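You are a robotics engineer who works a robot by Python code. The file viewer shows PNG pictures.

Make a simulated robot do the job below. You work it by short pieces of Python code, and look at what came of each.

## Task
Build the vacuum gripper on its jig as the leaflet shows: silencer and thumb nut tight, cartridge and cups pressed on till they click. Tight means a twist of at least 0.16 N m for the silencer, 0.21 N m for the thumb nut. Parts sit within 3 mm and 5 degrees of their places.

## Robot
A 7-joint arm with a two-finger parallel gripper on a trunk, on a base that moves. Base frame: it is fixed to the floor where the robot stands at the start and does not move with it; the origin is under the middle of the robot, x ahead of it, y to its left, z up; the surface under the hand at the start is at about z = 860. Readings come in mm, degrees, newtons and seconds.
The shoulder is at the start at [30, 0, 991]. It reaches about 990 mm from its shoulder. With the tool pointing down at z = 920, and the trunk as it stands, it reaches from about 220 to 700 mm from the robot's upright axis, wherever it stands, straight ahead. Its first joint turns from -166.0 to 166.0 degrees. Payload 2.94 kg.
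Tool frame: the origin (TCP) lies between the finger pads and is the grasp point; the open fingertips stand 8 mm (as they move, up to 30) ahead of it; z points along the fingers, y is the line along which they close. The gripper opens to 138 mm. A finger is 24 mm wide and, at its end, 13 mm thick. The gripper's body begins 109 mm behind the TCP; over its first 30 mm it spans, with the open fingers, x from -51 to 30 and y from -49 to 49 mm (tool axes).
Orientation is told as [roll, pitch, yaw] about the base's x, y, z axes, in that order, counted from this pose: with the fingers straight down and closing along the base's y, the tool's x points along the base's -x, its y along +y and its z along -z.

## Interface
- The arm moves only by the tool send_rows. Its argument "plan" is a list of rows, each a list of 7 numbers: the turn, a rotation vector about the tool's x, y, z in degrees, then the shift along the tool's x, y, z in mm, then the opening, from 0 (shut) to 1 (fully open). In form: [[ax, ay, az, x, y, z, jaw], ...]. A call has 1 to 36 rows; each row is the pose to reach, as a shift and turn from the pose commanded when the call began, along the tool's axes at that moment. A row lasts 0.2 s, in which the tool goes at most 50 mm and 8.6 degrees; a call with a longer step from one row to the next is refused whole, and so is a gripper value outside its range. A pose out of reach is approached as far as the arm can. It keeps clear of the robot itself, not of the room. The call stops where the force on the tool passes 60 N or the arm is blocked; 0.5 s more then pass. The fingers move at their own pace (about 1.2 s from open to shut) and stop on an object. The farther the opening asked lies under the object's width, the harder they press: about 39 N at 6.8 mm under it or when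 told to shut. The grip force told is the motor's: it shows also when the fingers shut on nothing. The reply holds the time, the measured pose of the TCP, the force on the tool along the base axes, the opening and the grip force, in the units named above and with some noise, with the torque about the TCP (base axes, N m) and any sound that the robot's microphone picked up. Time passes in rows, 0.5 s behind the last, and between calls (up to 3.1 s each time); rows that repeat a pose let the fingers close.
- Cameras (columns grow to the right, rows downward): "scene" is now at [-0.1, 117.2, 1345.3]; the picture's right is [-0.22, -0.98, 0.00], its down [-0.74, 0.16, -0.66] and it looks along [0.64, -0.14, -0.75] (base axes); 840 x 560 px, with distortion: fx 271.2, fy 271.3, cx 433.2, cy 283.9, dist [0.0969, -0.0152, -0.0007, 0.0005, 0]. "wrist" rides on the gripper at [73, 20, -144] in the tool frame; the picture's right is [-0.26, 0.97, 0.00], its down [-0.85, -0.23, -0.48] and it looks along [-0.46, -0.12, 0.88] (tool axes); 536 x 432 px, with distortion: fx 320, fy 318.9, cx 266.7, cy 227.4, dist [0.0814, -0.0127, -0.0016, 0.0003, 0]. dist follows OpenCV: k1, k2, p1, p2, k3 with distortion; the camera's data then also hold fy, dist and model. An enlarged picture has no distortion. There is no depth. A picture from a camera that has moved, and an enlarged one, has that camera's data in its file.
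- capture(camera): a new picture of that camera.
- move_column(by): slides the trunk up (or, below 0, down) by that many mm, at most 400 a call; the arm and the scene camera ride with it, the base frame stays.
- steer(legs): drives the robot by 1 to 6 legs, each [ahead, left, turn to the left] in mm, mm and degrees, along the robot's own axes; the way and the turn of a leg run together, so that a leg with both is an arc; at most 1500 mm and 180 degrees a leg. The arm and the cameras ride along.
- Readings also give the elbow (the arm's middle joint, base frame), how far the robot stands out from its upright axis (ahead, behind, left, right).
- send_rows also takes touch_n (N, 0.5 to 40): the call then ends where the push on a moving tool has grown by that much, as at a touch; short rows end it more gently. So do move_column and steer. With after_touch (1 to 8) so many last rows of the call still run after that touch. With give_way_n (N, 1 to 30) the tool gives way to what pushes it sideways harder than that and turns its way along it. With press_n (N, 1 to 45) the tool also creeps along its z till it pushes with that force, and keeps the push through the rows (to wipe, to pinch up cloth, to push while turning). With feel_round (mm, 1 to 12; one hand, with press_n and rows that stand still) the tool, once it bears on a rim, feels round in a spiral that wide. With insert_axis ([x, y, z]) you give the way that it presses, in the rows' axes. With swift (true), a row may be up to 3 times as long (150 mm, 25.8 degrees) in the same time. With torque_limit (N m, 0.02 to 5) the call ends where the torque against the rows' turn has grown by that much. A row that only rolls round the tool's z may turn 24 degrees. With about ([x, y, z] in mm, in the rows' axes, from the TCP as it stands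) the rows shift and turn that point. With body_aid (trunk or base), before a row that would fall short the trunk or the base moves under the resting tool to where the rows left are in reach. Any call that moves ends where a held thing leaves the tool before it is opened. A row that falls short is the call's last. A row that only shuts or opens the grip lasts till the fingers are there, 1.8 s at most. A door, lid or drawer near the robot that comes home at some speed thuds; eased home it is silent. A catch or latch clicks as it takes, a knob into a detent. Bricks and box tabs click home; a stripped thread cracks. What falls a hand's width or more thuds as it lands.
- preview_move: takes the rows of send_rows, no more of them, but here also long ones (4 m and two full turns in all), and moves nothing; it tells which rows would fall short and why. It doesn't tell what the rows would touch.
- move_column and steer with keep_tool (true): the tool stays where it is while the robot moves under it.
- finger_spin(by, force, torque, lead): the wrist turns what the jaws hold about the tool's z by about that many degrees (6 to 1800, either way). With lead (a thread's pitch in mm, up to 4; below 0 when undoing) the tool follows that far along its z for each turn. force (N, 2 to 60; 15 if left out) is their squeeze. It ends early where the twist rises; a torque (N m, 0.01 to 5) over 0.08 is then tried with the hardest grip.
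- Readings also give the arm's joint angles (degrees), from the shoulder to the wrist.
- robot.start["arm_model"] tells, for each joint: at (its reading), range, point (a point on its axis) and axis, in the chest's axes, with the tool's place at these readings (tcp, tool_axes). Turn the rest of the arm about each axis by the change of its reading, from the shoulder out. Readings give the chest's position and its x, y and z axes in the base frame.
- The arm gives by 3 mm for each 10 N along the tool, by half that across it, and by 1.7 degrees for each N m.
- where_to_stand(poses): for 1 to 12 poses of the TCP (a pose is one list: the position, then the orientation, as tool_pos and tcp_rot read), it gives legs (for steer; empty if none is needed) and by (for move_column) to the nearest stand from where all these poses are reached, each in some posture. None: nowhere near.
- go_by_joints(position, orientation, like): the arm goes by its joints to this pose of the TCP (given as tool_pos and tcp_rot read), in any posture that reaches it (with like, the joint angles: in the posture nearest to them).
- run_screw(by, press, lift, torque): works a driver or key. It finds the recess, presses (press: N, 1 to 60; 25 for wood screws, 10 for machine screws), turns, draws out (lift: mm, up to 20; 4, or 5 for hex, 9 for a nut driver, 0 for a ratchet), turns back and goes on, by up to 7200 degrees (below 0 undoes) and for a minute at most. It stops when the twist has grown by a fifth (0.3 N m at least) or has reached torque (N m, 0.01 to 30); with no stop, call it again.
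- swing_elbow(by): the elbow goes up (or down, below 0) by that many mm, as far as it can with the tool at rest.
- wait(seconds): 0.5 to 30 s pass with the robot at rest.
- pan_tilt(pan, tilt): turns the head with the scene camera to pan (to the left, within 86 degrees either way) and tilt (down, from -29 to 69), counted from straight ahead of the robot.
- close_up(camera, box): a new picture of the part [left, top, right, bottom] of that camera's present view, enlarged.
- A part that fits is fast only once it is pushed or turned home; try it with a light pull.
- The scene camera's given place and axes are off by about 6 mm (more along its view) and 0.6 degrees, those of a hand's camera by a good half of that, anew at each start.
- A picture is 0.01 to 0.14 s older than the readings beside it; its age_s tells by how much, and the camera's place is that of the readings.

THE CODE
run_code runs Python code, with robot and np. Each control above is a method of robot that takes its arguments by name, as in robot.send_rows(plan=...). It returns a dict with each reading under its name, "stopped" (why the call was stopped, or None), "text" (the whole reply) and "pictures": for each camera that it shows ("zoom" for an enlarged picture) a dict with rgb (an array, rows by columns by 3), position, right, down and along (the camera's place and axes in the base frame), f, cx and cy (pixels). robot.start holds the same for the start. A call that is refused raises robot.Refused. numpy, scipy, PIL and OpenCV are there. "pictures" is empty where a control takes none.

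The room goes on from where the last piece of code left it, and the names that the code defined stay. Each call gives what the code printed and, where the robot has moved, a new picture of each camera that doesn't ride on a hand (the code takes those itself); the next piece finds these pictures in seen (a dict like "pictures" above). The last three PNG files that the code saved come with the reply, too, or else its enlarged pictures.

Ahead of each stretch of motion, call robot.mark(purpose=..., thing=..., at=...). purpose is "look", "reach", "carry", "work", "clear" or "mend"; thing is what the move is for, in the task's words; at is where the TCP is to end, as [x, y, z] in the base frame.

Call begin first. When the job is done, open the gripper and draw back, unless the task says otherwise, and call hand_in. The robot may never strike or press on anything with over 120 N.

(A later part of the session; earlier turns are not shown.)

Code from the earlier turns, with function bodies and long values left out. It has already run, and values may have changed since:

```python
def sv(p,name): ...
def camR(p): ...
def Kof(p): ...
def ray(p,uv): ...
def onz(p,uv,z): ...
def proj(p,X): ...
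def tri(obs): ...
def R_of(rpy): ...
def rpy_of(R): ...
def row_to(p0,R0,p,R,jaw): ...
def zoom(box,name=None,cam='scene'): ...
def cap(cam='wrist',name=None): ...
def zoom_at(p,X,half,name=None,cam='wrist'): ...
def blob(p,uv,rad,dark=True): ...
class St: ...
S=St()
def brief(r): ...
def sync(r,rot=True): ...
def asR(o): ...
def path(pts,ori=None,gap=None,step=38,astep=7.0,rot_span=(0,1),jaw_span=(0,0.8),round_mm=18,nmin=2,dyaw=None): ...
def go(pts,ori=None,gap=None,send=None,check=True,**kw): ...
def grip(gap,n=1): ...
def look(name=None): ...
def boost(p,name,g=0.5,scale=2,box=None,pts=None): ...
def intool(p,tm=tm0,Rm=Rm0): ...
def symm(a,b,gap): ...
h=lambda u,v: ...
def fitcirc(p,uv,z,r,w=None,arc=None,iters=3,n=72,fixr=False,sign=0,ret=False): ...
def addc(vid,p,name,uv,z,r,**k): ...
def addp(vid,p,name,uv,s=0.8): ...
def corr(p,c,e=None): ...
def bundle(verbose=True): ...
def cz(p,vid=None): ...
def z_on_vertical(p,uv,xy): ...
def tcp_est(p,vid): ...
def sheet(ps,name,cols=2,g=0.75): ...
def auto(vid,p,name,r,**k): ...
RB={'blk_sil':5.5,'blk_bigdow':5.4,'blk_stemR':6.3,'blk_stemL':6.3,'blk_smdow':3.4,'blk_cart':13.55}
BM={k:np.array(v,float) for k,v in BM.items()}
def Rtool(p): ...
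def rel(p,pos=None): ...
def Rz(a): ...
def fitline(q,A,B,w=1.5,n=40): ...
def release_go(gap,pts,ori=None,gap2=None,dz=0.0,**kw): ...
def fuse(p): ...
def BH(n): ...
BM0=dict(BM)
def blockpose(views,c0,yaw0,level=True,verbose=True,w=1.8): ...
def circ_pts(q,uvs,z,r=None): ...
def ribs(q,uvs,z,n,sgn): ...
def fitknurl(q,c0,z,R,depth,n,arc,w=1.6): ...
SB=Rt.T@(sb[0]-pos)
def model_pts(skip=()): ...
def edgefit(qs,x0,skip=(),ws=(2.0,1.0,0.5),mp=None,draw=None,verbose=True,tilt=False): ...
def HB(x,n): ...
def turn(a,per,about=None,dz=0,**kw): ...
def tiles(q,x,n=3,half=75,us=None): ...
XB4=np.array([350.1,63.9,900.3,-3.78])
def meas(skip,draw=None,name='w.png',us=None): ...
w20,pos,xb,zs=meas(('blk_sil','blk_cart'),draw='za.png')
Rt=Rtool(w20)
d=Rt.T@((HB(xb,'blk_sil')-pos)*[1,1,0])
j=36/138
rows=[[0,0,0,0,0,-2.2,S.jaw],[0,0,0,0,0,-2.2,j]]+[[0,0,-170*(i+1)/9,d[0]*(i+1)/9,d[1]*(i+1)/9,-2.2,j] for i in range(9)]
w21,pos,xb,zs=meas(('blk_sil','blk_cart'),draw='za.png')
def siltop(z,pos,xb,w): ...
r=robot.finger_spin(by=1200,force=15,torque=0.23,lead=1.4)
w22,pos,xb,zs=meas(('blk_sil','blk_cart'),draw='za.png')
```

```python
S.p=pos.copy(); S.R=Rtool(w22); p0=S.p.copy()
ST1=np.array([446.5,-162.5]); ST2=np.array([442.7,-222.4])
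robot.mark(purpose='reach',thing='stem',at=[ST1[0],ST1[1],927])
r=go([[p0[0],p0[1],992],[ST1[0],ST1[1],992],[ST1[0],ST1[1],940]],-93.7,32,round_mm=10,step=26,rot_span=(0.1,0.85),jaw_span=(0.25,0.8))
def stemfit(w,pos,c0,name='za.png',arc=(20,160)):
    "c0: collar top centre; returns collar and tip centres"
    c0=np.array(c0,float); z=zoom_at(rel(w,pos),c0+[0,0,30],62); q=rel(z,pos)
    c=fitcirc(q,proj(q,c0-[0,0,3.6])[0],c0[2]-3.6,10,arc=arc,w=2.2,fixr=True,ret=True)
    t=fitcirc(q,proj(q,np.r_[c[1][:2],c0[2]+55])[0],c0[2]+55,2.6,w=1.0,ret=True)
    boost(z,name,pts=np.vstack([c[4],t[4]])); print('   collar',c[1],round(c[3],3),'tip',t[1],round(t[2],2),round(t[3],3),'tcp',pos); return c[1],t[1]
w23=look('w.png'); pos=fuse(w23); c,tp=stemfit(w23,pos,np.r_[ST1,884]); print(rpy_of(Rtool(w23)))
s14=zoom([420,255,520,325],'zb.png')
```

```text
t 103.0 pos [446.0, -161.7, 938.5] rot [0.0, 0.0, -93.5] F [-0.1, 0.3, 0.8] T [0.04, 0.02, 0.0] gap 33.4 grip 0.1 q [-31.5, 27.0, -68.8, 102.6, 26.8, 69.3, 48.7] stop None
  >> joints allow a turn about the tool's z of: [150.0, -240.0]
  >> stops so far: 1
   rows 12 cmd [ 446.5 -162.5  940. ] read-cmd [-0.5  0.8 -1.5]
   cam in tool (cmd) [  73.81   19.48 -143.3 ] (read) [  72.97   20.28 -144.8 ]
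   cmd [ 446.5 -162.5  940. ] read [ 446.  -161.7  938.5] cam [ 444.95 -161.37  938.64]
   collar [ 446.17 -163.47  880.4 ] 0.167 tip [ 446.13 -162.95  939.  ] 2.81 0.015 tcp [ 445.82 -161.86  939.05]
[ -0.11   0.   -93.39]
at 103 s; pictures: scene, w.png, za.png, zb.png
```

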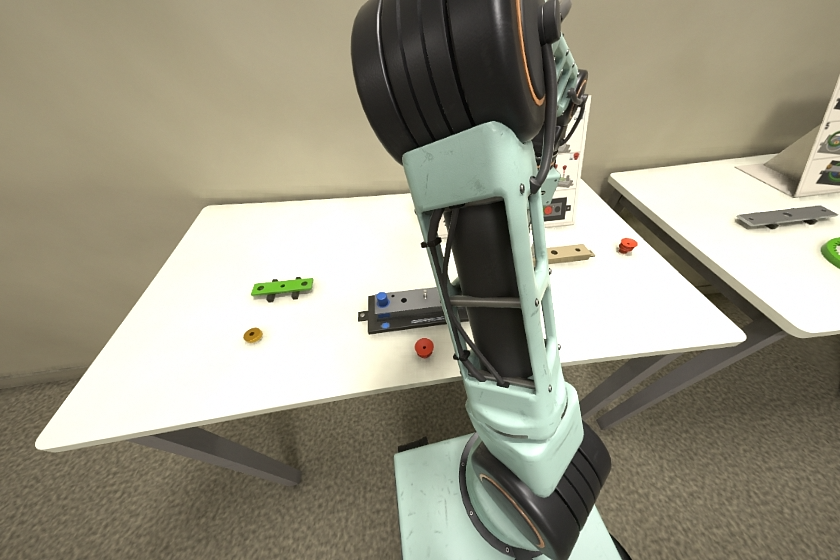

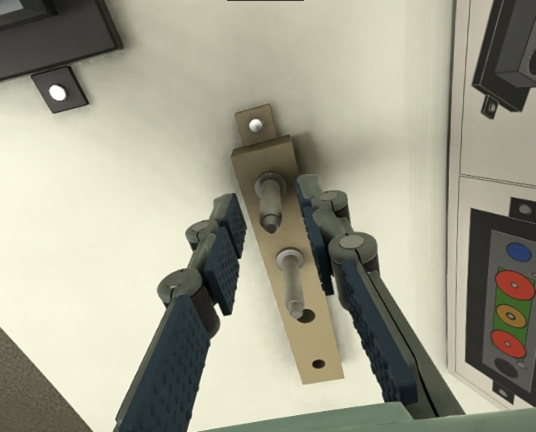

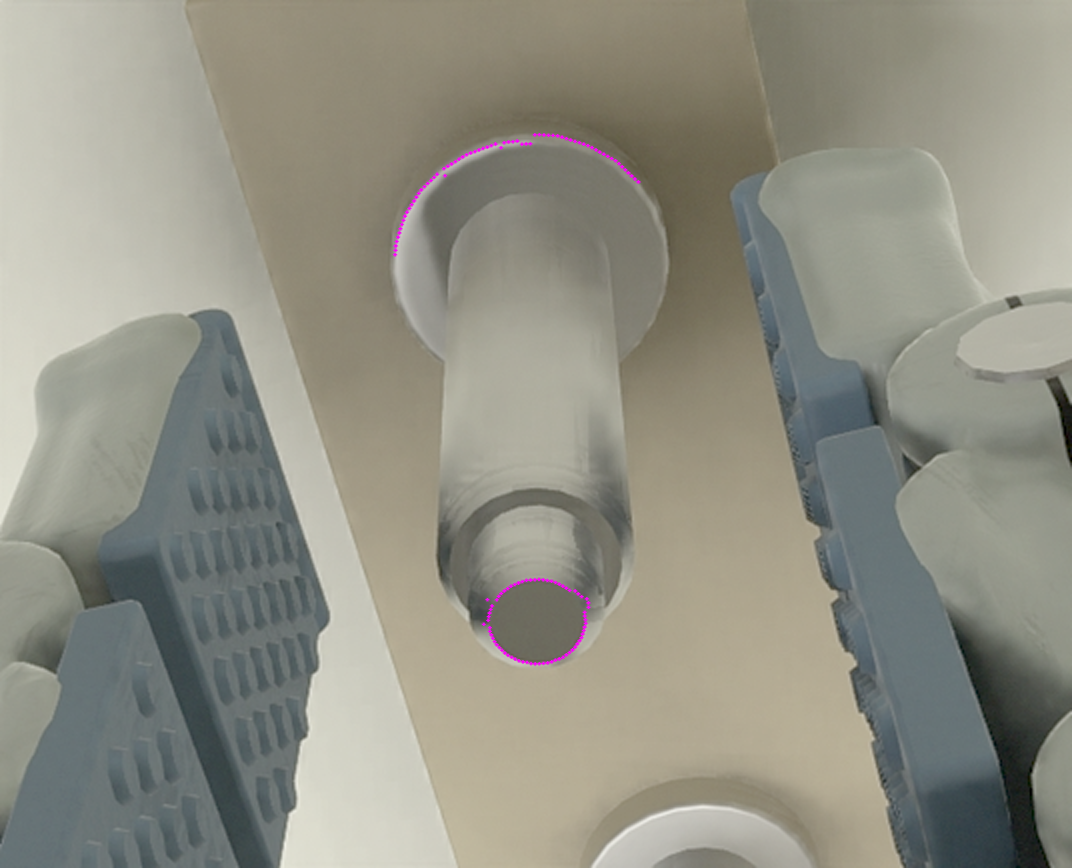

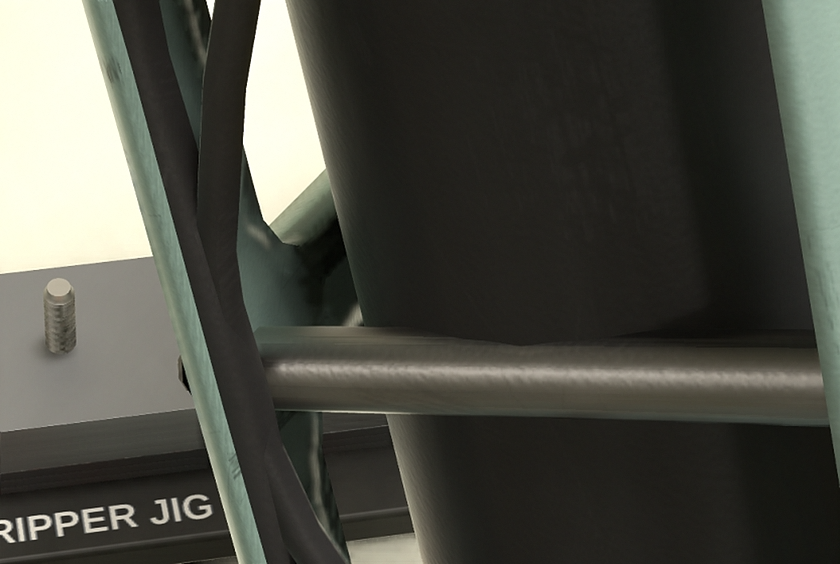

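```python
def stemfit(w,pos,c0,name='za.png'):
    c0=np.array(c0,float); z=zoom_at(rel(w,pos),c0+[0,0,27],62); q=rel(z,pos); a=np.degrees(np.arctan2(*(q['position']-c0)[[1,0]]))
    c=fitcirc(q,proj(q,c0)[0],c0[2],10,arc=[(a+85,a+125),(a-125,a-85)],w=1.5,fixr=True,ret=True)
    s=fitcirc(q,c[0],c0[2]+0.4,6,arc=(a-70,a+70),w=0.9,fixr=True,ret=True)
    t=fitcirc(q,proj(q,np.r_[c[1][:2],c0[2]+56])[0],c0[2]+56,2.8,w=1.0,ret=True)
    boost(z,name,pts=np.vstack([c[4],s[4],t[4]])); print('   collar',c[1],round(c[3],3),'foot',s[1],round(s[3],3),'tip',t[1],round(t[2],2),round(t[3],3),'tcp',pos); return c[1],s[1],t[1]
c,sf,tp=stemfit(w23,pos,np.r_[ST1,883.6],'zb.png')
S.p=pos.copy(); S.R=Rtool(w23); g=(c+sf+tp)/3
r=go([[g[0],g[1],927]],-93.6,22,step=10)
r=grip(0)
w24=look(); pos=fuse(w24); c,sf,tp=stemfit(w24,pos,np.r_[g[:2],883.6]); print(rpy_of(Rtool(w24)))
```

```text
collar [ 446.1  -163.51  883.6 ] 0.123 foot [ 446.09 -162.75  884.  ] 0.024 tip [ 446.23 -162.64  939.6 ] 2.8 0.012 tcp [ 445.82 -161.86  939.05]
t 103.7 pos [445.1, -162.6, 927.5] rot [0.0, 0.0, -93.9] F [0.6, 0.4, -0.3] T [0.02, 0.01, -0.01] gap 22.3 grip 0.1 q [-30.7, 27.7, -68.1, 103.7, 27.7, 67.8, 48.3] stop None
  >> joints allow a turn about the tool's z of: [150.0, -240.0]
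  >> stops so far: 1
   rows 2 cmd [ 446.14 -162.97  927.  ] read-cmd [-1.04  0.37  0.5 ]
t 104.5 pos [445.0, -162.5, 927.6] rot [0.0, 0.0, -93.9] F [0.1, -0.2, 0.6] T [0.03, -0.01, -0.02] gap 12.0 grip 38.6 q [-30.7, 27.7, -68.1, 103.7, 27.7, 67.8, 48.3] stop None
  >> mean force: [0.04, 0.35, 0.12]
  >> joints allow a turn about the tool's z of: [150.0, -240.0]
  >> stops so far: 1
   cam in tool (cmd) [  72.86   21.53 -144.1 ] (read) [  72.59   22.31 -143.5 ]
   cmd [ 446.14 -162.97  927.  ] read [ 445.  -162.5  927.6] cam [ 445.88 -162.78  926.49]
   collar [ 447.7  -158.61  883.6 ] 0.278 foot [ 448.42 -157.92  884.  ] 0.125 tip [ 447.2  -159.08  939.6 ] 2.89 0.186 tcp [ 445.67 -162.75  927.03]
[ -0.05  -0.06 -93.96]
at 105 s; pictures: scene, zb.png, za.png
```

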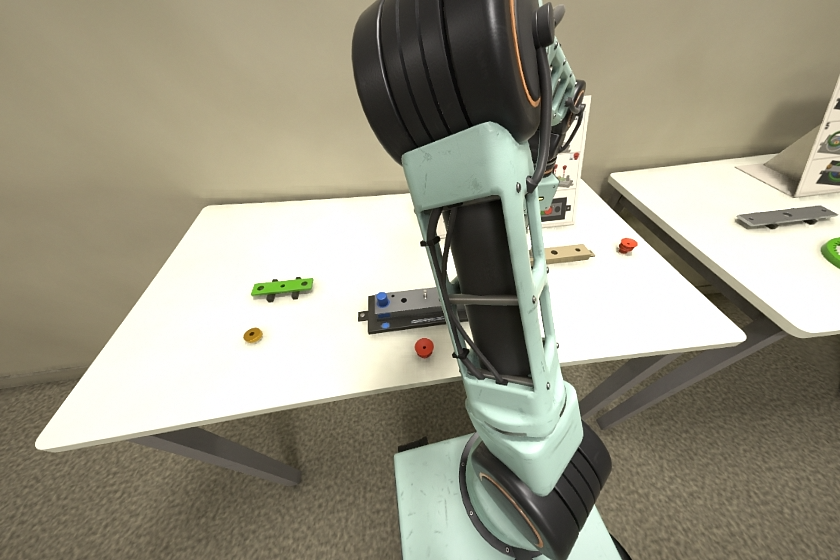

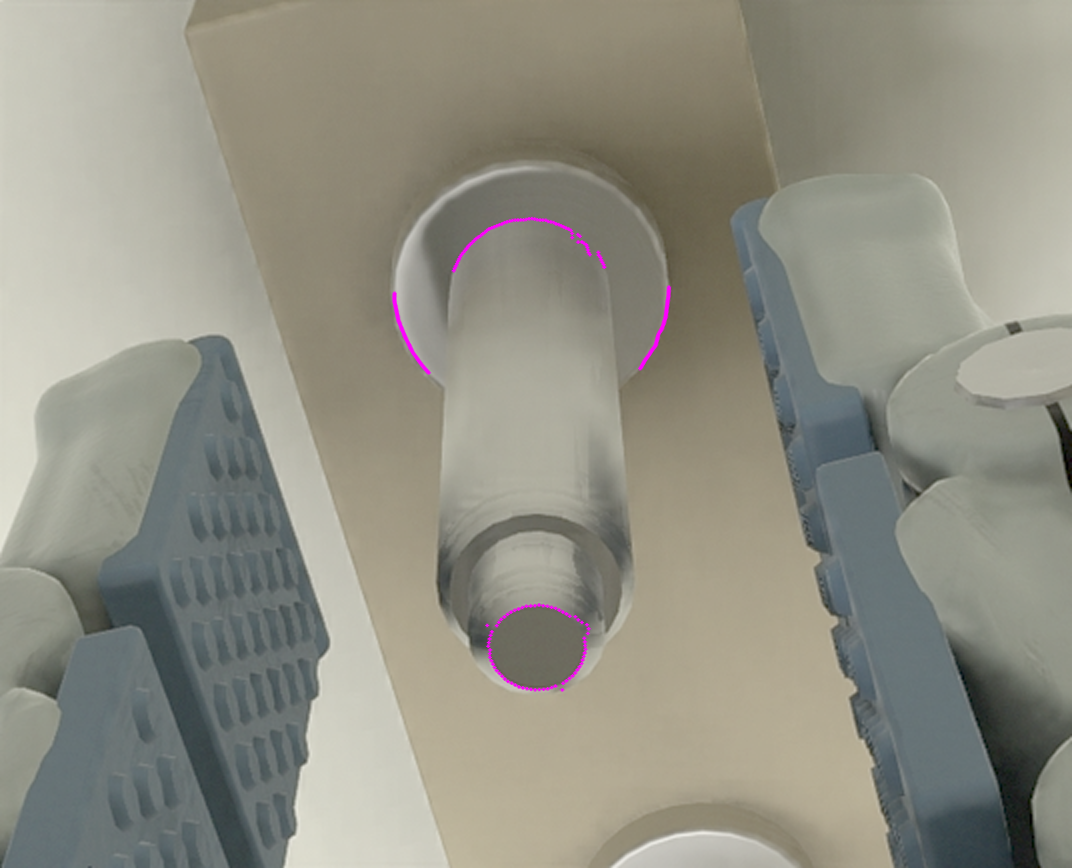

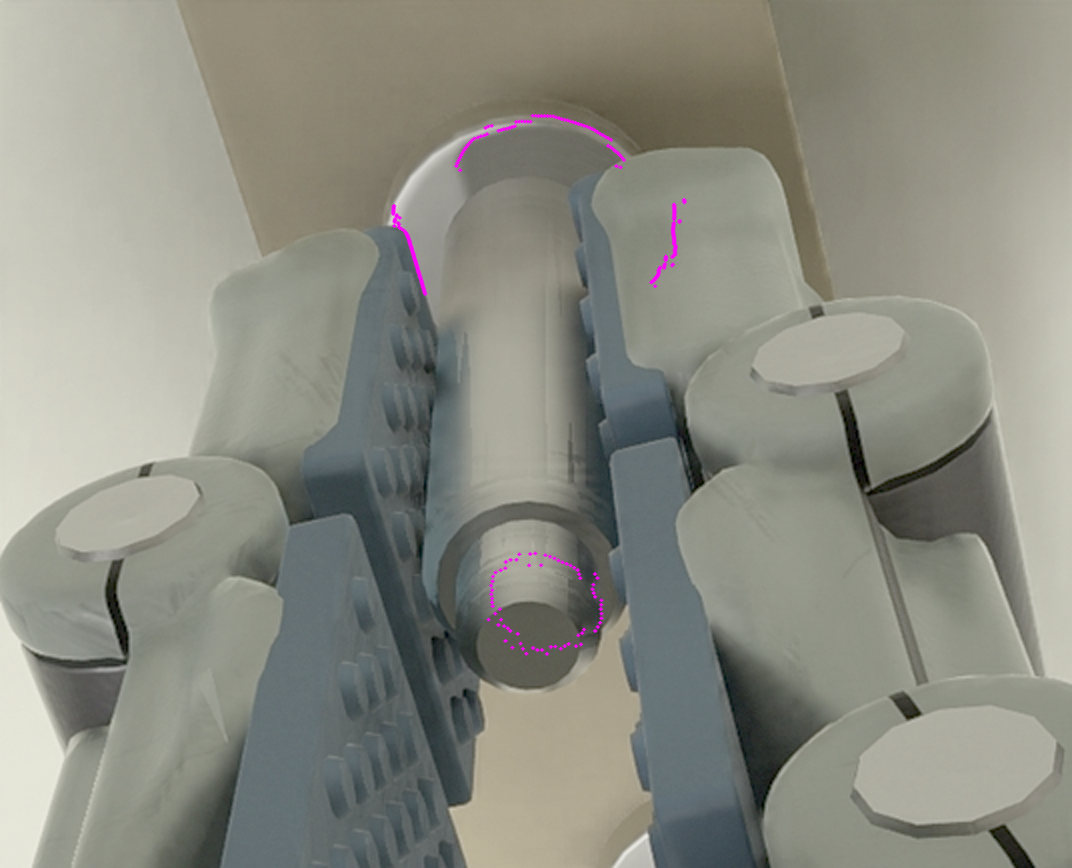

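```python
def stemfit(w,pos,c0,name='za.png',half=62):
    c0=np.array(c0,float); z=zoom_at(rel(w,pos),c0+[0,0,22],half); q=rel(z,pos); a=np.degrees(np.arctan2(*(q['position']-c0)[[1,0]]))
    t=fitcirc(q,proj(q,c0+[0,0,55.6])[0],c0[2]+55.6,2.8,w=1.0,ret=True,iters=4)
    s=fitcirc(q,proj(q,np.r_[t[1][:2],c0[2]])[0],c0[2],6,arc=(a-25,a+70),w=0.9,fixr=True,ret=True)
    boost(z,name,pts=np.vstack([s[4],t[4]])); print('   foot',s[1],round(s[3],3),'tip',t[1],round(t[2],2),round(t[3],3),'tcp',pos); return s[1],t[1]
sf,tp=stemfit(w24,pos,np.r_[g[:2],884],'zb.png')
Rt=Rtool(w24); SF=Rt.T@(sf-pos); print(SF,Rt.T@(tp-pos))
H=HB(XB4,'blk_stemL'); t=H-R_of([0,0,-93.7])@SF; S.p=pos.copy(); S.R=Rt; p0=pos.copy()
robot.mark(purpose='carry',thing='stem',at=[t[0],t[1],947])
r=go([[p0[0],p0[1],975],[410,60,992],[t[0],t[1],992],[t[0],t[1],972]],-93.7,round_mm=8,step=34)
w25,pos,xb,zs=meas(('blk_sil','blk_cart','blk_stemL'),us=[70,10,-50]); sf,tp=stemfit(w25,pos,pos+Rtool(w25)@SF); print('hole',HB(xb,'blk_stemL'),rpy_of(Rtool(w25)))
s15=zoom([350,245,470,330],'zb.png')
```

```text
foot [ 445.73 -161.74  884.  ] 0.017 tip [ 445.72 -161.35  939.6 ] 2.78 0.014 tcp [ 445.67 -162.75  927.03]
[ 1.06  0.02 43.03] [  1.38  -0.06 -12.57]
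t 107.7 pos [351.5, 108.3, 972.9] rot [0.3, 0.1, -93.5] F [0.0, 0.9, -0.1] T [0.0, 0.0, 0.03] gap 12.0 grip 38.9 q [-54.9, -6.0, -34.5, 118.5, -3.8, 66.3, 116.1] stop None
  >> joints allow a turn about the tool's z of: [50.0, -350.0]
  >> stops so far: 1
   rows 11 cmd [352.98 107.75 972.  ] read-cmd [-1.48  0.55  0.9 ]
   cam in tool (cmd) [  72.35   19.39 -146.1 ] (read) [  72.08   21.91 -144.96]
   cmd [352.98 107.75 972.  ] read [351.5 108.3 972.9] cam [352.09 107.78 973.12]
   fit [350.03  64.52 900.39  -3.79] {'bigdow': (12, -0.1), 'end-1': (14, -0.04), 'end1': (36, 0.0), 'side-1': (132, 0.02), 'side1': (95, 0.02), 'smdow': (46, -0.01), 'stemR': (26, 0.13)}
   foot [352.54 109.11 929.65] 0.018 tip [352.16 109.31 985.25] 2.79 0.015 tcp [352.19 107.94 972.67]
hole [353.   109.42 900.39] [  0.33   0.13 -93.61]
at 108 s; pictures: scene, w.png, za.png, zb.png
```

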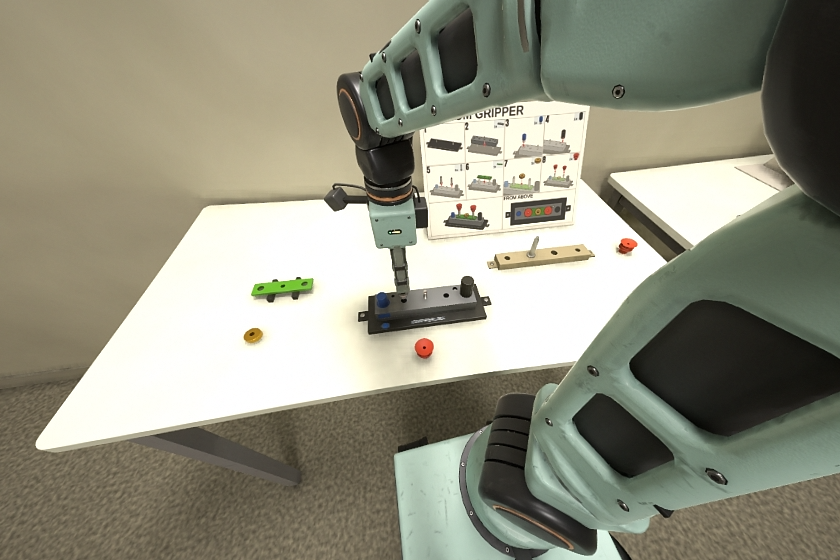

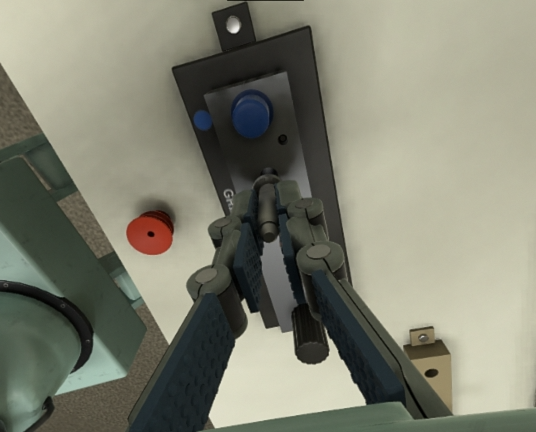

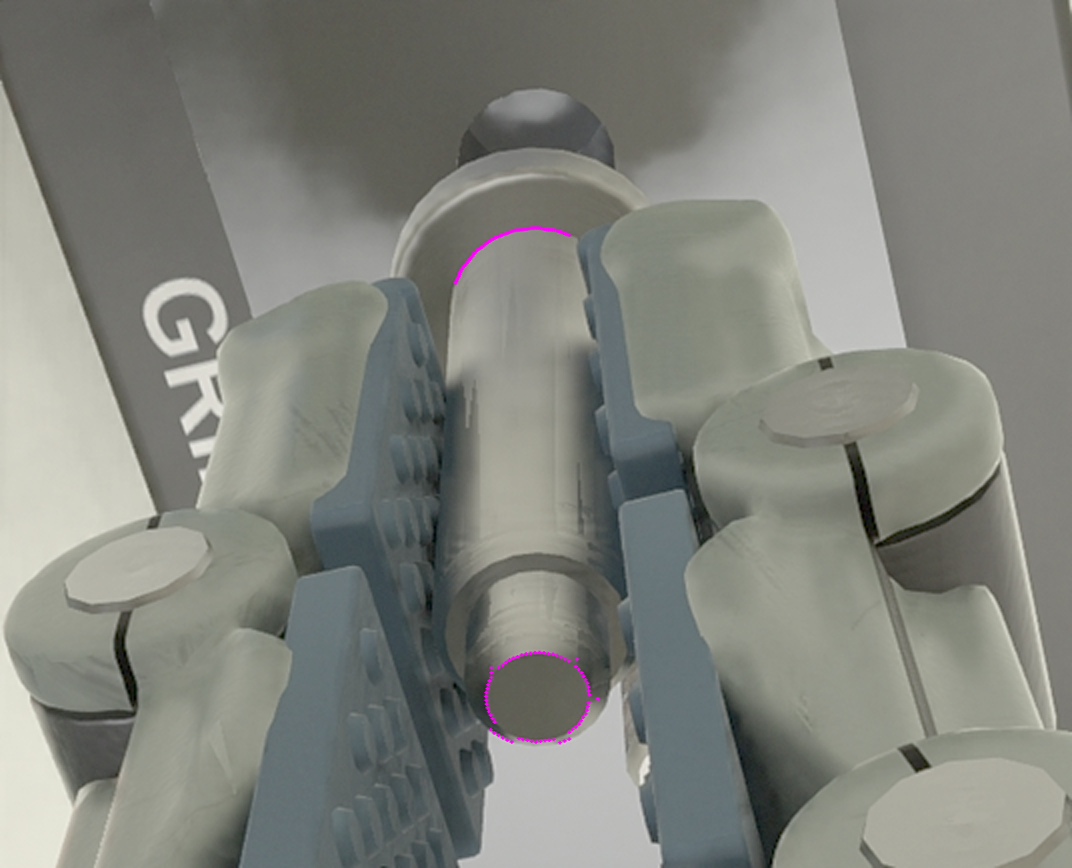

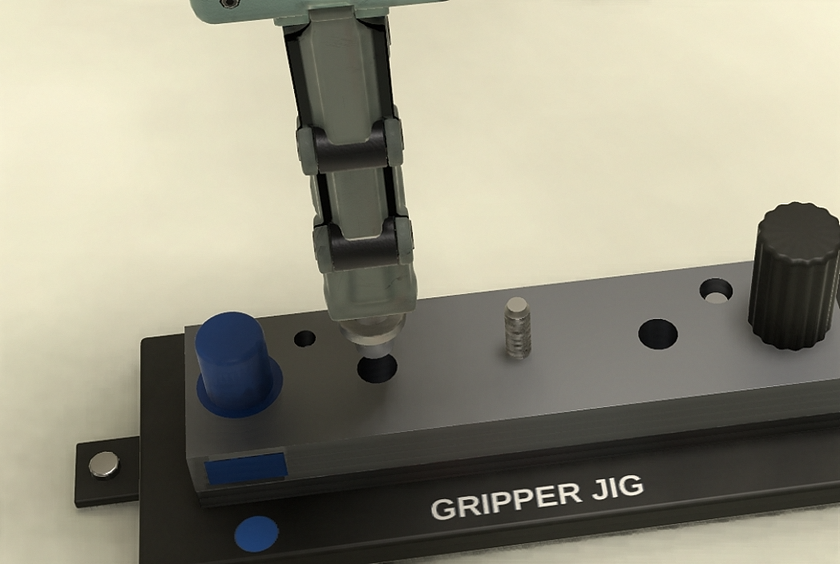

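```python
S.p=pos.copy(); S.R=Rtool(w25); t=pos+[0.3,0.15,0]
r=go([[t[0],t[1],967],[t[0],t[1],943.5]],step=3.2,round_mm=1,send=dict(touch_n=6))
w26,pos,xb,zs=meas(('blk_sil','blk_cart','blk_stemL'),us=[70,10,-50]); sf,tp=stemfit(w26,pos,pos+Rtool(w26)@SF); print('foot-hole',sf-HB(xb,'blk_stemL'),rpy_of(Rtool(w26)))
```

```text
t 110.3 pos [352.7, 108.7, 947.8] rot [0.2, 0.2, -93.5] F [0.9, 1.9, -0.4] T [0.01, 0.0, 0.01] gap 12.0 grip 38.7 q [-54.1, -4.2, -34.7, 121.3, -2.6, 61.9, 114.7] stop stopped in row 10: the force on the tool changed by as much as was asked; the commanded pose now lies on the row's line, as far along as the tool got
  >> joints allow a turn about the tool's z of: [50.0, -290.0]
  >> stops so far: 1
  >> stopped in row 10: the force on the tool changed by as much as was asked; the commanded pose now lies on the row's line, as far along as the tool got
   rows 10 cmd [352.7 108.7 947.8] read-cmd [0. 0. 0.]
   cam in tool (cmd) [  71.81   20.47 -144.32] (read) [  71.94   20.28 -144.28]
   cmd [352.7 108.7 947.8] read [352.7 108.7 947.8] cam [351.99 108.   947.35]
   fit [349.78  65.2  900.36  -3.57] {'bigdow': (7, -0.04), 'end-1': (25, -0.04), 'end1': (17, 0.0), 'side-1': (151, 0.02), 'side1': (77, 0.02), 'smdow': (48, -0.0), 'stemR': (49, -0.05)}
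   foot [352.73 109.69 904.62] 0.02 tip [352.48 109.79 960.22] 2.79 0.017 tcp [352.46 108.47 947.65]
foot-hole [ 0.16 -0.42  4.27] [  0.26   0.21 -93.4 ]
at 110 s; pictures: scene, w.png, za.png
```

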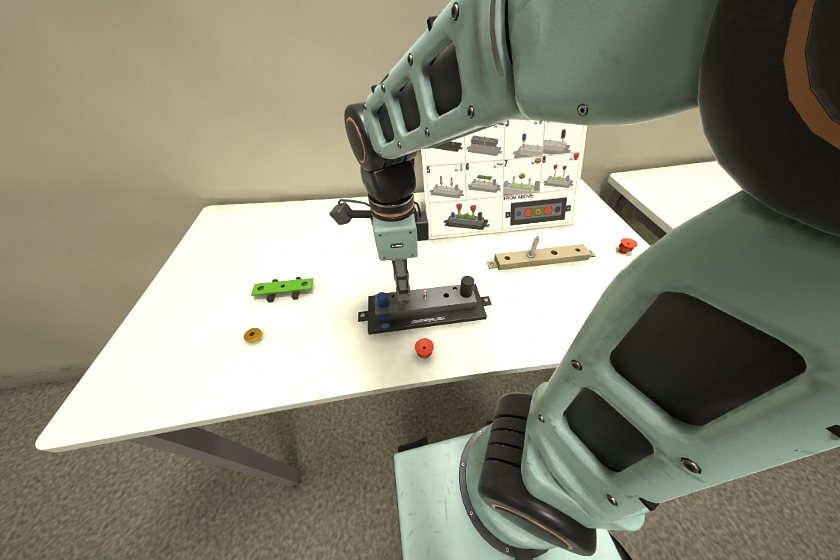

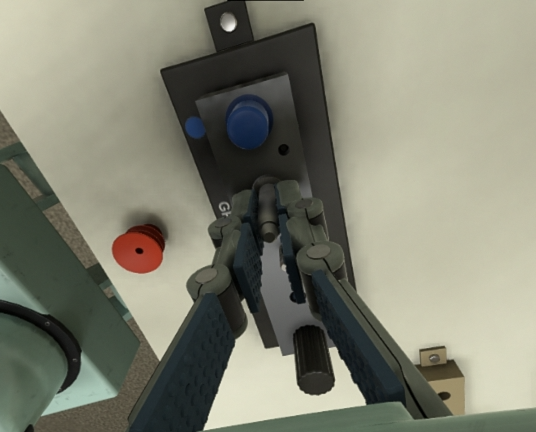

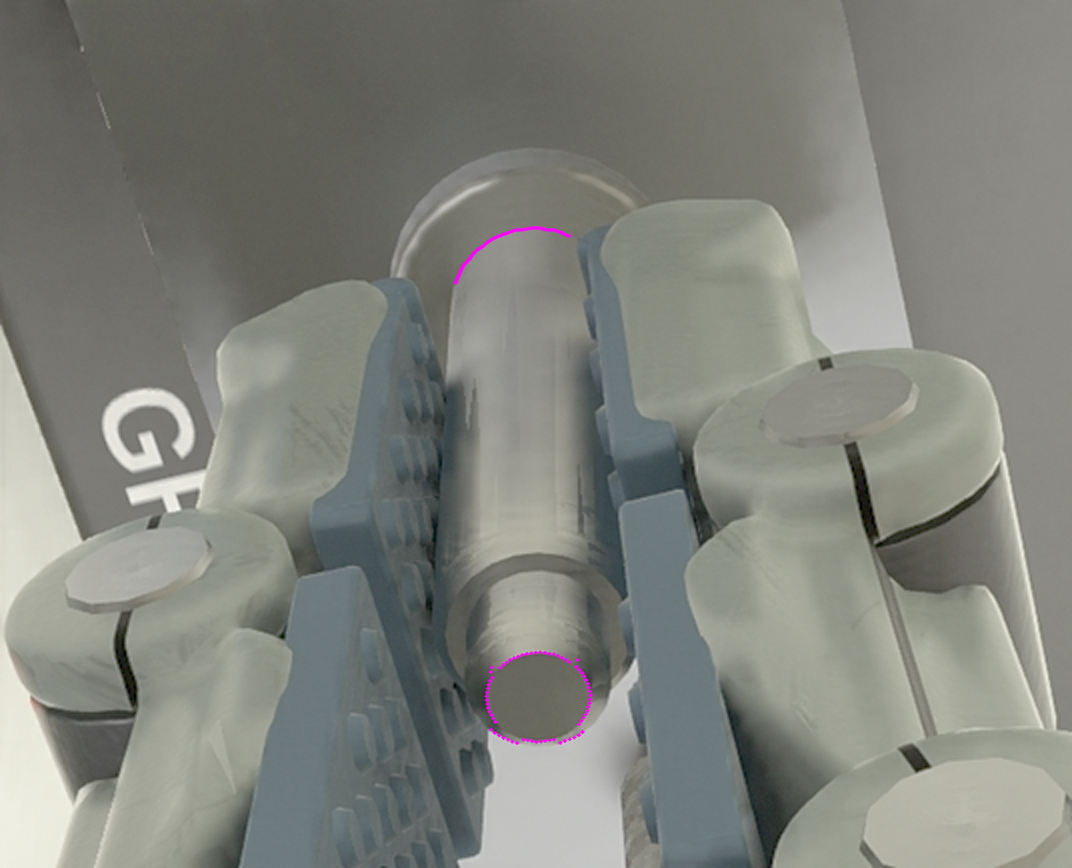

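```python
S.p=pos.copy(); S.R=Rtool(w26); p0=pos.copy()
robot.mark(purpose='clear',thing='stem',at=[p0[0],p0[1],1002])
r=grip(28)
robot.mark(purpose='reach',thing='stem',at=[ST2[0],ST2[1],927])
r=go([[p0[0],p0[1],1006],[ST2[0],ST2[1],992],[ST2[0],ST2[1],940]],-93.7,30,round_mm=10,step=34)
w27=look('w.png'); pos=fuse(w27); sf,tp=stemfit(w27,pos,np.r_[ST2,884],'zb.png'); g=(sf+tp)/2
assert np.linalg.norm(g[:2]-pos[:2])<3 and np.linalg.norm(sf[:2]-tp[:2])<1.2
S.p=pos.copy(); S.R=Rtool(w27)
r=go([[g[0],g[1],927]],-93.6,22,step=10)
r=grip(0)
w28=look(); pos=fuse(w28); sf,tp=stemfit(w28,pos,np.r_[pos[:2],884]); print(rpy_of(Rtool(w28)))
```

```text
t 111.1 pos [352.0, 106.5, 947.4] rot [0.2, 0.2, -93.5] F [0.6, 0.6, 0.7] T [0.03, -0.01, -0.03] gap 27.6 grip 0.1 q [-54.1, -4.3, -34.7, 121.4, -2.7, 61.9, 114.6] stop None
  >> mean force: [0.12, 0.18, -0.16]
  >> joints allow a turn about the tool's z of: [50.0, -290.0]
  >> stops so far: 1
t 114.2 pos [442.6, -223.6, 940.9] rot [-0.1, 0.1, -93.9] F [-0.1, -0.6, 0.1] T [-0.02, 0.01, -0.01] gap 30.5 grip 0.1 q [-12.7, 24.9, -54.3, 97.6, 21.6, 68.8, 47.3] stop None
  >> joints allow a turn about the tool's z of: [160.0, -240.0]
  >> stops so far: 1
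   rows 13 cmd [ 442.7 -222.4  940. ] read-cmd [-0.1 -1.2  0.9]
   cam in tool (cmd) [  69.18   22.18 -145.1 ] (read) [  70.71   21.71 -144.11]
   cmd [ 442.7 -222.4  940. ] read [ 442.6 -223.6  940.9] cam [ 442.65 -225.48  940.3 ]
   foot [ 442.72 -221.64  884.  ] 0.015 tip [ 442.89 -221.44  939.6 ] 2.79 0.012 tcp [ 442.65 -223.83  940.4 ]
t 114.8 pos [441.7, -221.7, 929.6] rot [-0.2, -0.4, -93.4] F [0.0, -0.8, 0.1] T [-0.02, 0.0, 0.0] gap 21.6 grip 0.1 q [-13.2, 25.3, -53.9, 99.3, 21.6, 66.5, 47.0] stop None
  >> joints allow a turn about the tool's z of: [160.0, -240.0]
  >> stops so far: 1
   rows 2 cmd [ 442.81 -221.54  927.  ] read-cmd [-1.11 -0.16  2.6 ]
t 115.6 pos [441.7, -221.7, 929.6] rot [-0.2, -0.4, -93.4] F [-0.5, 0.4, -0.6] T [0.0, 0.03, -0.03] gap 12.1 grip 38.8 q [-13.1, 25.3, -53.9, 99.3, 21.6, 66.5, 47.0] stop None
  >> mean force: [0.09, 0.14, 0.09]
  >> joints allow a turn about the tool's z of: [160.0, -240.0]
  >> stops so far: 1
   cam in tool (cmd) [  72.78   22.17 -145.  ] (read) [  71.93   23.02 -142.99]
   cmd [ 442.81 -221.54  927.  ] read [ 441.7 -221.7  929.6] cam [ 443.55 -222.62  927.9 ]
   foot [ 442.55 -222.39  884.  ] 0.014 tip [ 442.38 -222.23  939.6 ] 2.79 0.013 tcp [ 442.69 -221.96  928.17]
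[ -0.15  -0.43 -93.41]
at 116 s; pictures: scene, w.png, zb.png, za.png
```

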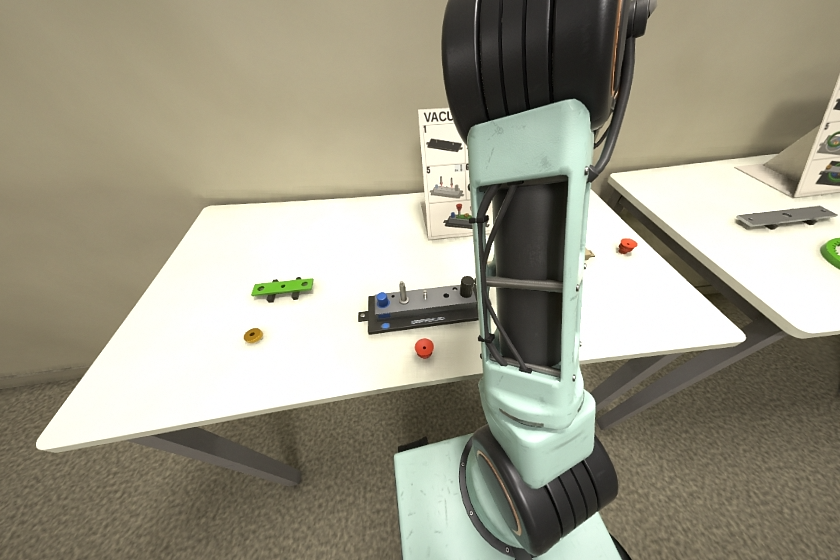

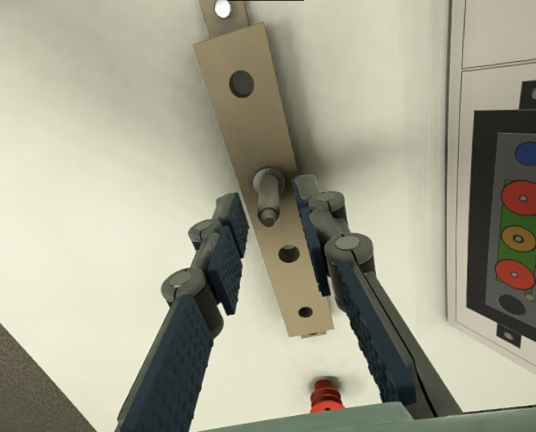

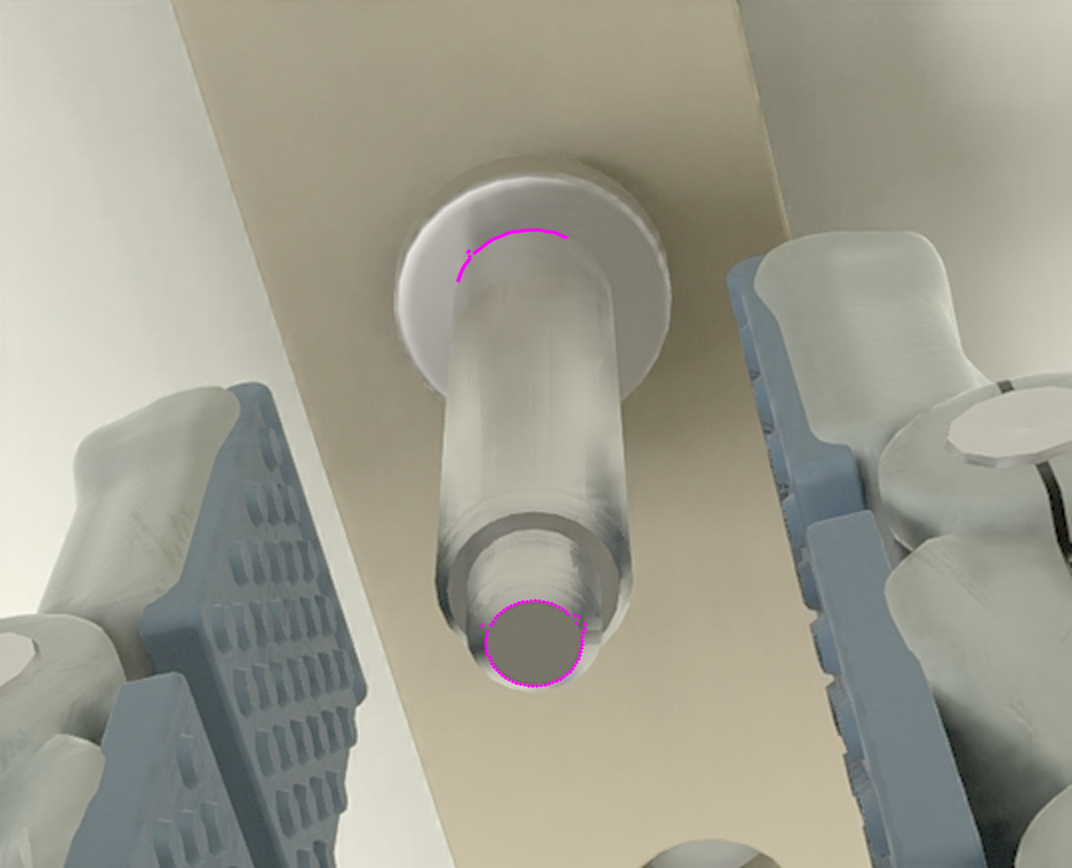

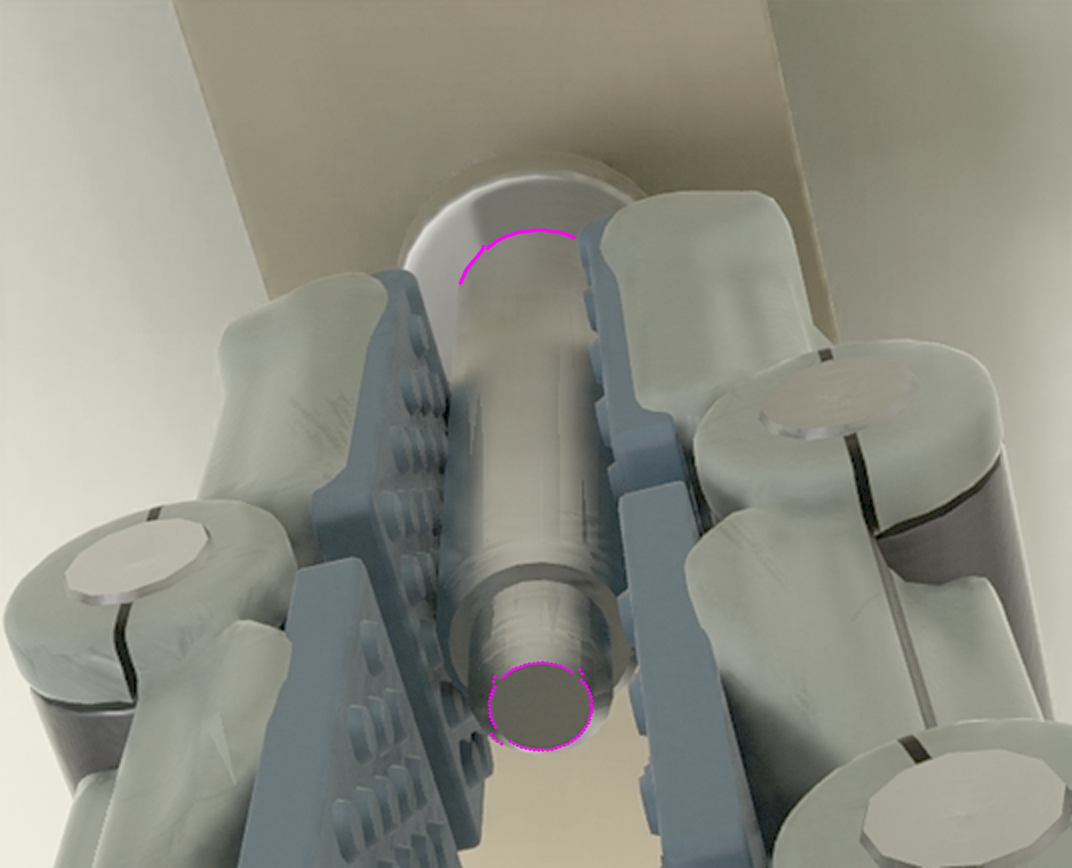

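```python
Rt=Rtool(w28); SF=Rt.T@(sf-pos); print(SF,Rt.T@(tp-pos))
H=HB(XB4,'blk_stemR'); t=H-R_of([0,0,-93.7])@SF; S.p=pos.copy(); p0=pos.copy()
robot.mark(purpose='carry',thing='stem',at=[t[0],t[1],948])
r=go([[p0[0],p0[1],975],[398,8,994],[t[0],t[1],994],[t[0],t[1],973]],-93.7,round_mm=8,step=32)
w29,pos,xb,zs=meas(('blk_sil','blk_cart','blk_stemL','blk_stemR'),us=[35,-25,-80]); sf,tp=stemfit(w29,pos,pos+Rtool(w29)@SF); print('hole',HB(xb,'blk_stemR'),rpy_of(Rtool(w29)))
s15=zoom([380,245,500,330],'zb.png')
```

```text
[-0.12  0.01 44.17] [ -0.37  -0.32 -11.43]
t 118.3 pos [346.4, 20.5, 970.9] rot [0.1, -0.1, -93.5] F [0.5, -0.4, -0.3] T [0.01, 0.02, 0.0] gap 12.1 grip 38.5 q [-53.3, -12.3, -43.9, 122.2, -9.4, 66.9, 107.7] stop None
  >> joints allow a turn about the tool's z of: [70.0, -340.0]
  >> stops so far: 1
   rows 11 cmd [347.13  19.11 973.  ] read-cmd [-0.73  1.39 -2.1 ]
   cam in tool (cmd) [  73.88   19.14 -141.1 ] (read) [  72.22   20.46 -143.29]
   cmd [347.13  19.11 973.  ] read [346.4  20.5 970.9] cam [345.85  20.1  969.45]
   fit [350.65  63.1  900.92  -3.67] {'bigdow': (11, 0.03), 'end-1': (21, -0.01), 'side-1': (118, -0.0), 'side1': (112, 0.0)}
   foot [346.6   19.7  926.95] 0.017 tip [346.15  19.57 982.55] 2.79 0.018 tcp [346.46  19.91 971.12]
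hole [347.77  18.19 900.92] [  0.16  -0.08 -93.44]
at 118 s; pictures: scene, w.png, za.png, zb.png
```

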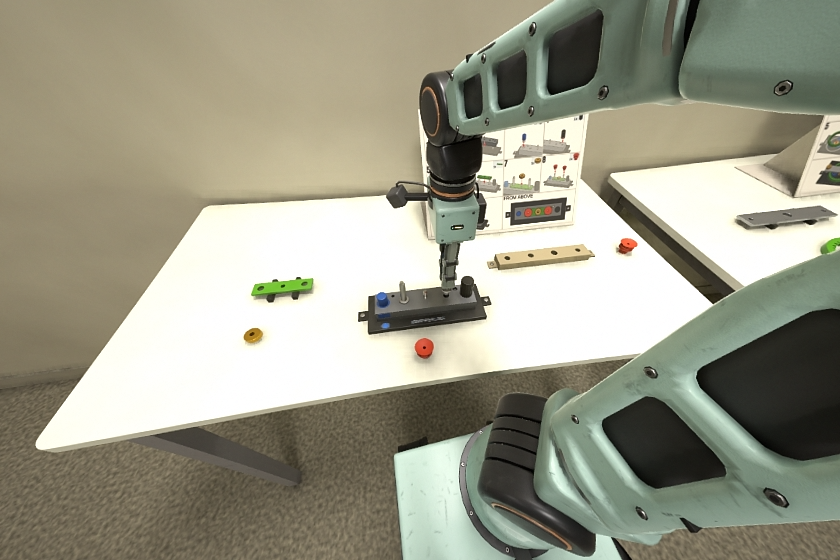

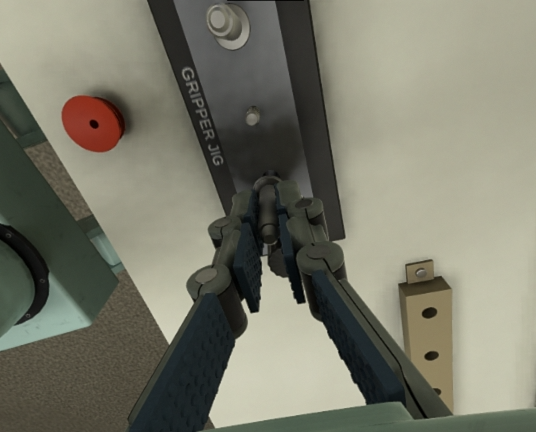

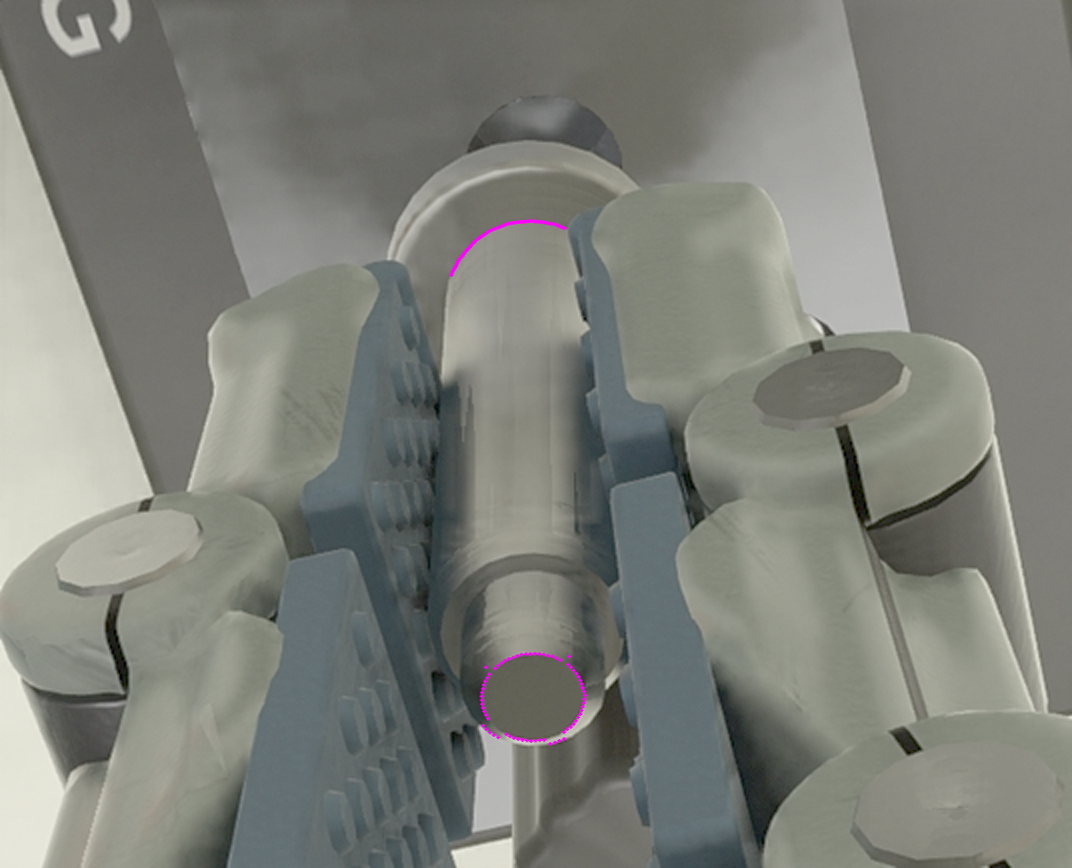

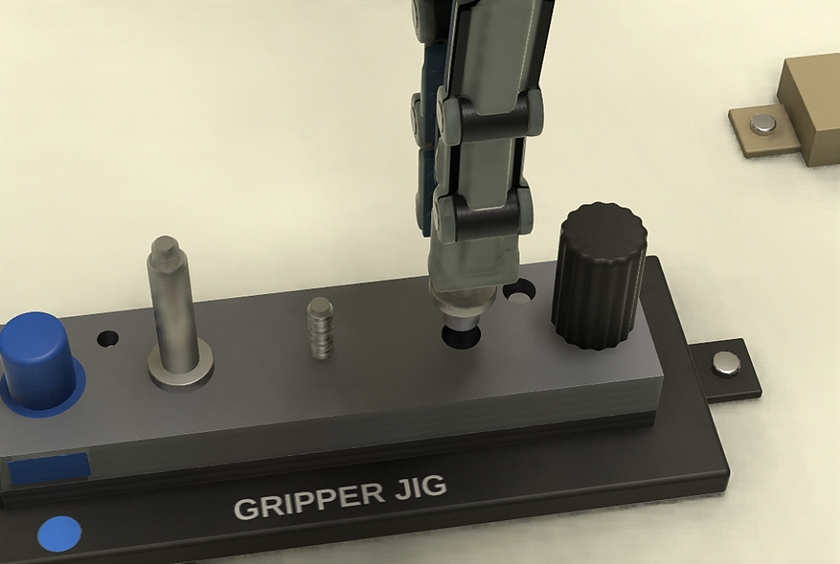

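```python
z=zoom([220,95,320,200],None,'wrist'); q=rel(z,pos)
hh=fitcirc(q,proj(q,HB(xb,'blk_stemR'))[0],xb[2],6.3,arc=(25,125),w=1.2,fixr=True); sd=fitcirc(q,proj(q,xb[:3]+[0,0,22.8])[0],xb[2]+22.8,2.9,w=1.0); print(hh,sd)
d=(hh[1]+HB(xb,'blk_stemR'))/2-(sf+[0.1,0.05,0]); print(d); assert np.linalg.norm(hh[1]-HB(xb,'blk_stemR'))<0.8
S.p=pos.copy(); S.R=Rtool(w29); t=pos+d*[1,1,0]
r=go([[t[0],t[1],967],[t[0],t[1],944.5]],step=3.2,round_mm=1,send=dict(touch_n=6))
w30,pos,xb,zs=meas(('blk_sil','blk_cart','blk_stemL','blk_stemR'),us=[35,-25,-80]); sf,tp=stemfit(w30,pos,pos+Rtool(w30)@SF); print('foot-hole',sf-HB(xb,'blk_stemR'),rpy_of(Rtool(w30)))
```

```text
(array([275.78, 347.34]), array([348.45,  18.82, 900.92]), 6.3, 0.18916265152500467) (array([192.52,  98.39]), array([350.69,  64.34, 923.72]), np.float64(3.004970164984971), 0.015956460058099697)
[  1.41  -1.24 -26.03]
Traceback (most recent call last):
  File "code54", line 4, in <module>
    d=(hh[1]+HB(xb,'blk_stemR'))/2-(sf+[0.1,0.05,0]); print(d); assert np.linalg.norm(hh[1]-HB(xb,'blk_stemR'))<0.8
                                                                       ^^^^^^^^^^^^^^^^^^^^^^^^^^^^^^^^^^^^^^^^^^^^
AssertionError
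at 118 s; pictures: 261_zoom.png
```

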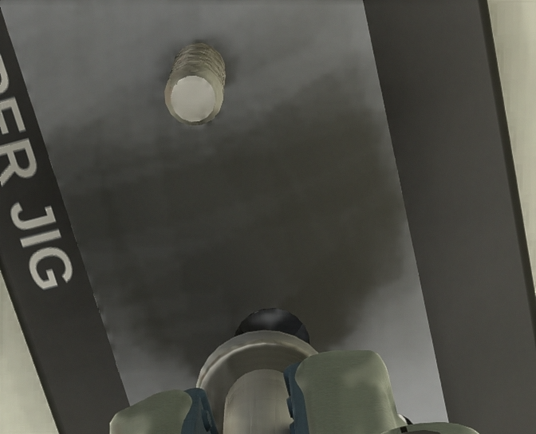

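```python
BM['blk_stud']=np.array([0,0,23.]); BM0['blk_stud']=BM['blk_stud']; RB['blk_stud']=3.0
print(fitcirc(q,proj(q,[347.8,19.4,900.9])[0],900.9,6.3,arc=(30,120),w=0.6,fixr=True,sign=1))
x0=np.array([350.69,64.34,900.9,-3.7])
xb=edgefit([rel(zz,pos) for zz in [z]+zs],x0,skip=('blk_sil','blk_cart','blk_stemL','blk_bigdow','end-1'),ws=(0.8,0.5),draw='zb.png')
d=HB(xb,'blk_stemR')-(sf+[0.1,0.05,0]); print(HB(xb,'blk_stemR'),d); assert np.linalg.norm(xb[:2]-x0[:2])<0.4
S.p=pos.copy(); S.R=Rtool(w29); t=pos+d*[1,1,0]
r=go([[t[0],t[1],967],[t[0],t[1],944.5]],step=3.2,round_mm=1,send=dict(touch_n=6))
w30,pos,xb,zs=meas(('blk_sil','blk_cart','blk_stemL','blk_stemR','blk_bigdow','end-1'),us=[20,-25,-80]); sf,tp=stemfit(w30,pos,pos+Rtool(w30)@SF); print('foot-hole',sf-HB(xb,'blk_stemR'),rpy_of(Rtool(w30)))
```

```text
(array([271.09, 344.08]), array([347.88,  19.6 , 900.9 ]), 6.3, 0.04953358311554856)
   fit [350.73  64.39 900.87  -3.67] {'side-1': (161, -0.0), 'side1': (156, -0.0), 'stemR': (68, 0.06), 'stud': (143, 0.01)}
[347.85  19.48 900.87] [  1.15  -0.27 -26.08]
t 120.7 pos [347.0, 19.1, 947.7] rot [0.1, -0.1, -93.5] F [-0.3, 0.6, -0.1] T [0.0, 0.06, 0.03] gap 12.1 grip 38.5 q [-52.8, -9.9, -45.1, 124.6, -8.1, 62.6, 105.7] stop stopped in row 9: the force on the tool changed by as much as was asked; the commanded pose now lies on the row's line, as far along as the tool got
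  >> joints allow a turn about the tool's z of: [70.0, -340.0]
  >> stops so far: 1
  >> stopped in row 9: the force on the tool changed by as much as was asked; the commanded pose now lies on the row's line, as far along as the tool got
   rows 9 cmd [347.   19.1 947.7] read-cmd [0. 0. 0.]
   cam in tool (cmd) [  72.53   22.19 -144.84] (read) [  72.51   21.95 -144.89]
   cmd [347.   19.1 947.7] read [347.   19.1 947.7] cam [347.99  18.83 947.88]
   fit [349.79  64.35 900.5   -3.42] {'side-1': (113, -0.02), 'side1': (97, -0.0), 'stud': (89, 0.0)}
   foot [347.37  18.75 903.59] 0.02 tip [347.19  18.56 959.19] 2.92 0.058 tcp [347.33  19.01 947.76]
foot-hole [ 0.26 -0.68  3.09] [  0.18  -0.11 -93.44]
at 121 s; pictures: scene, zb.png, w.png, za.png
```

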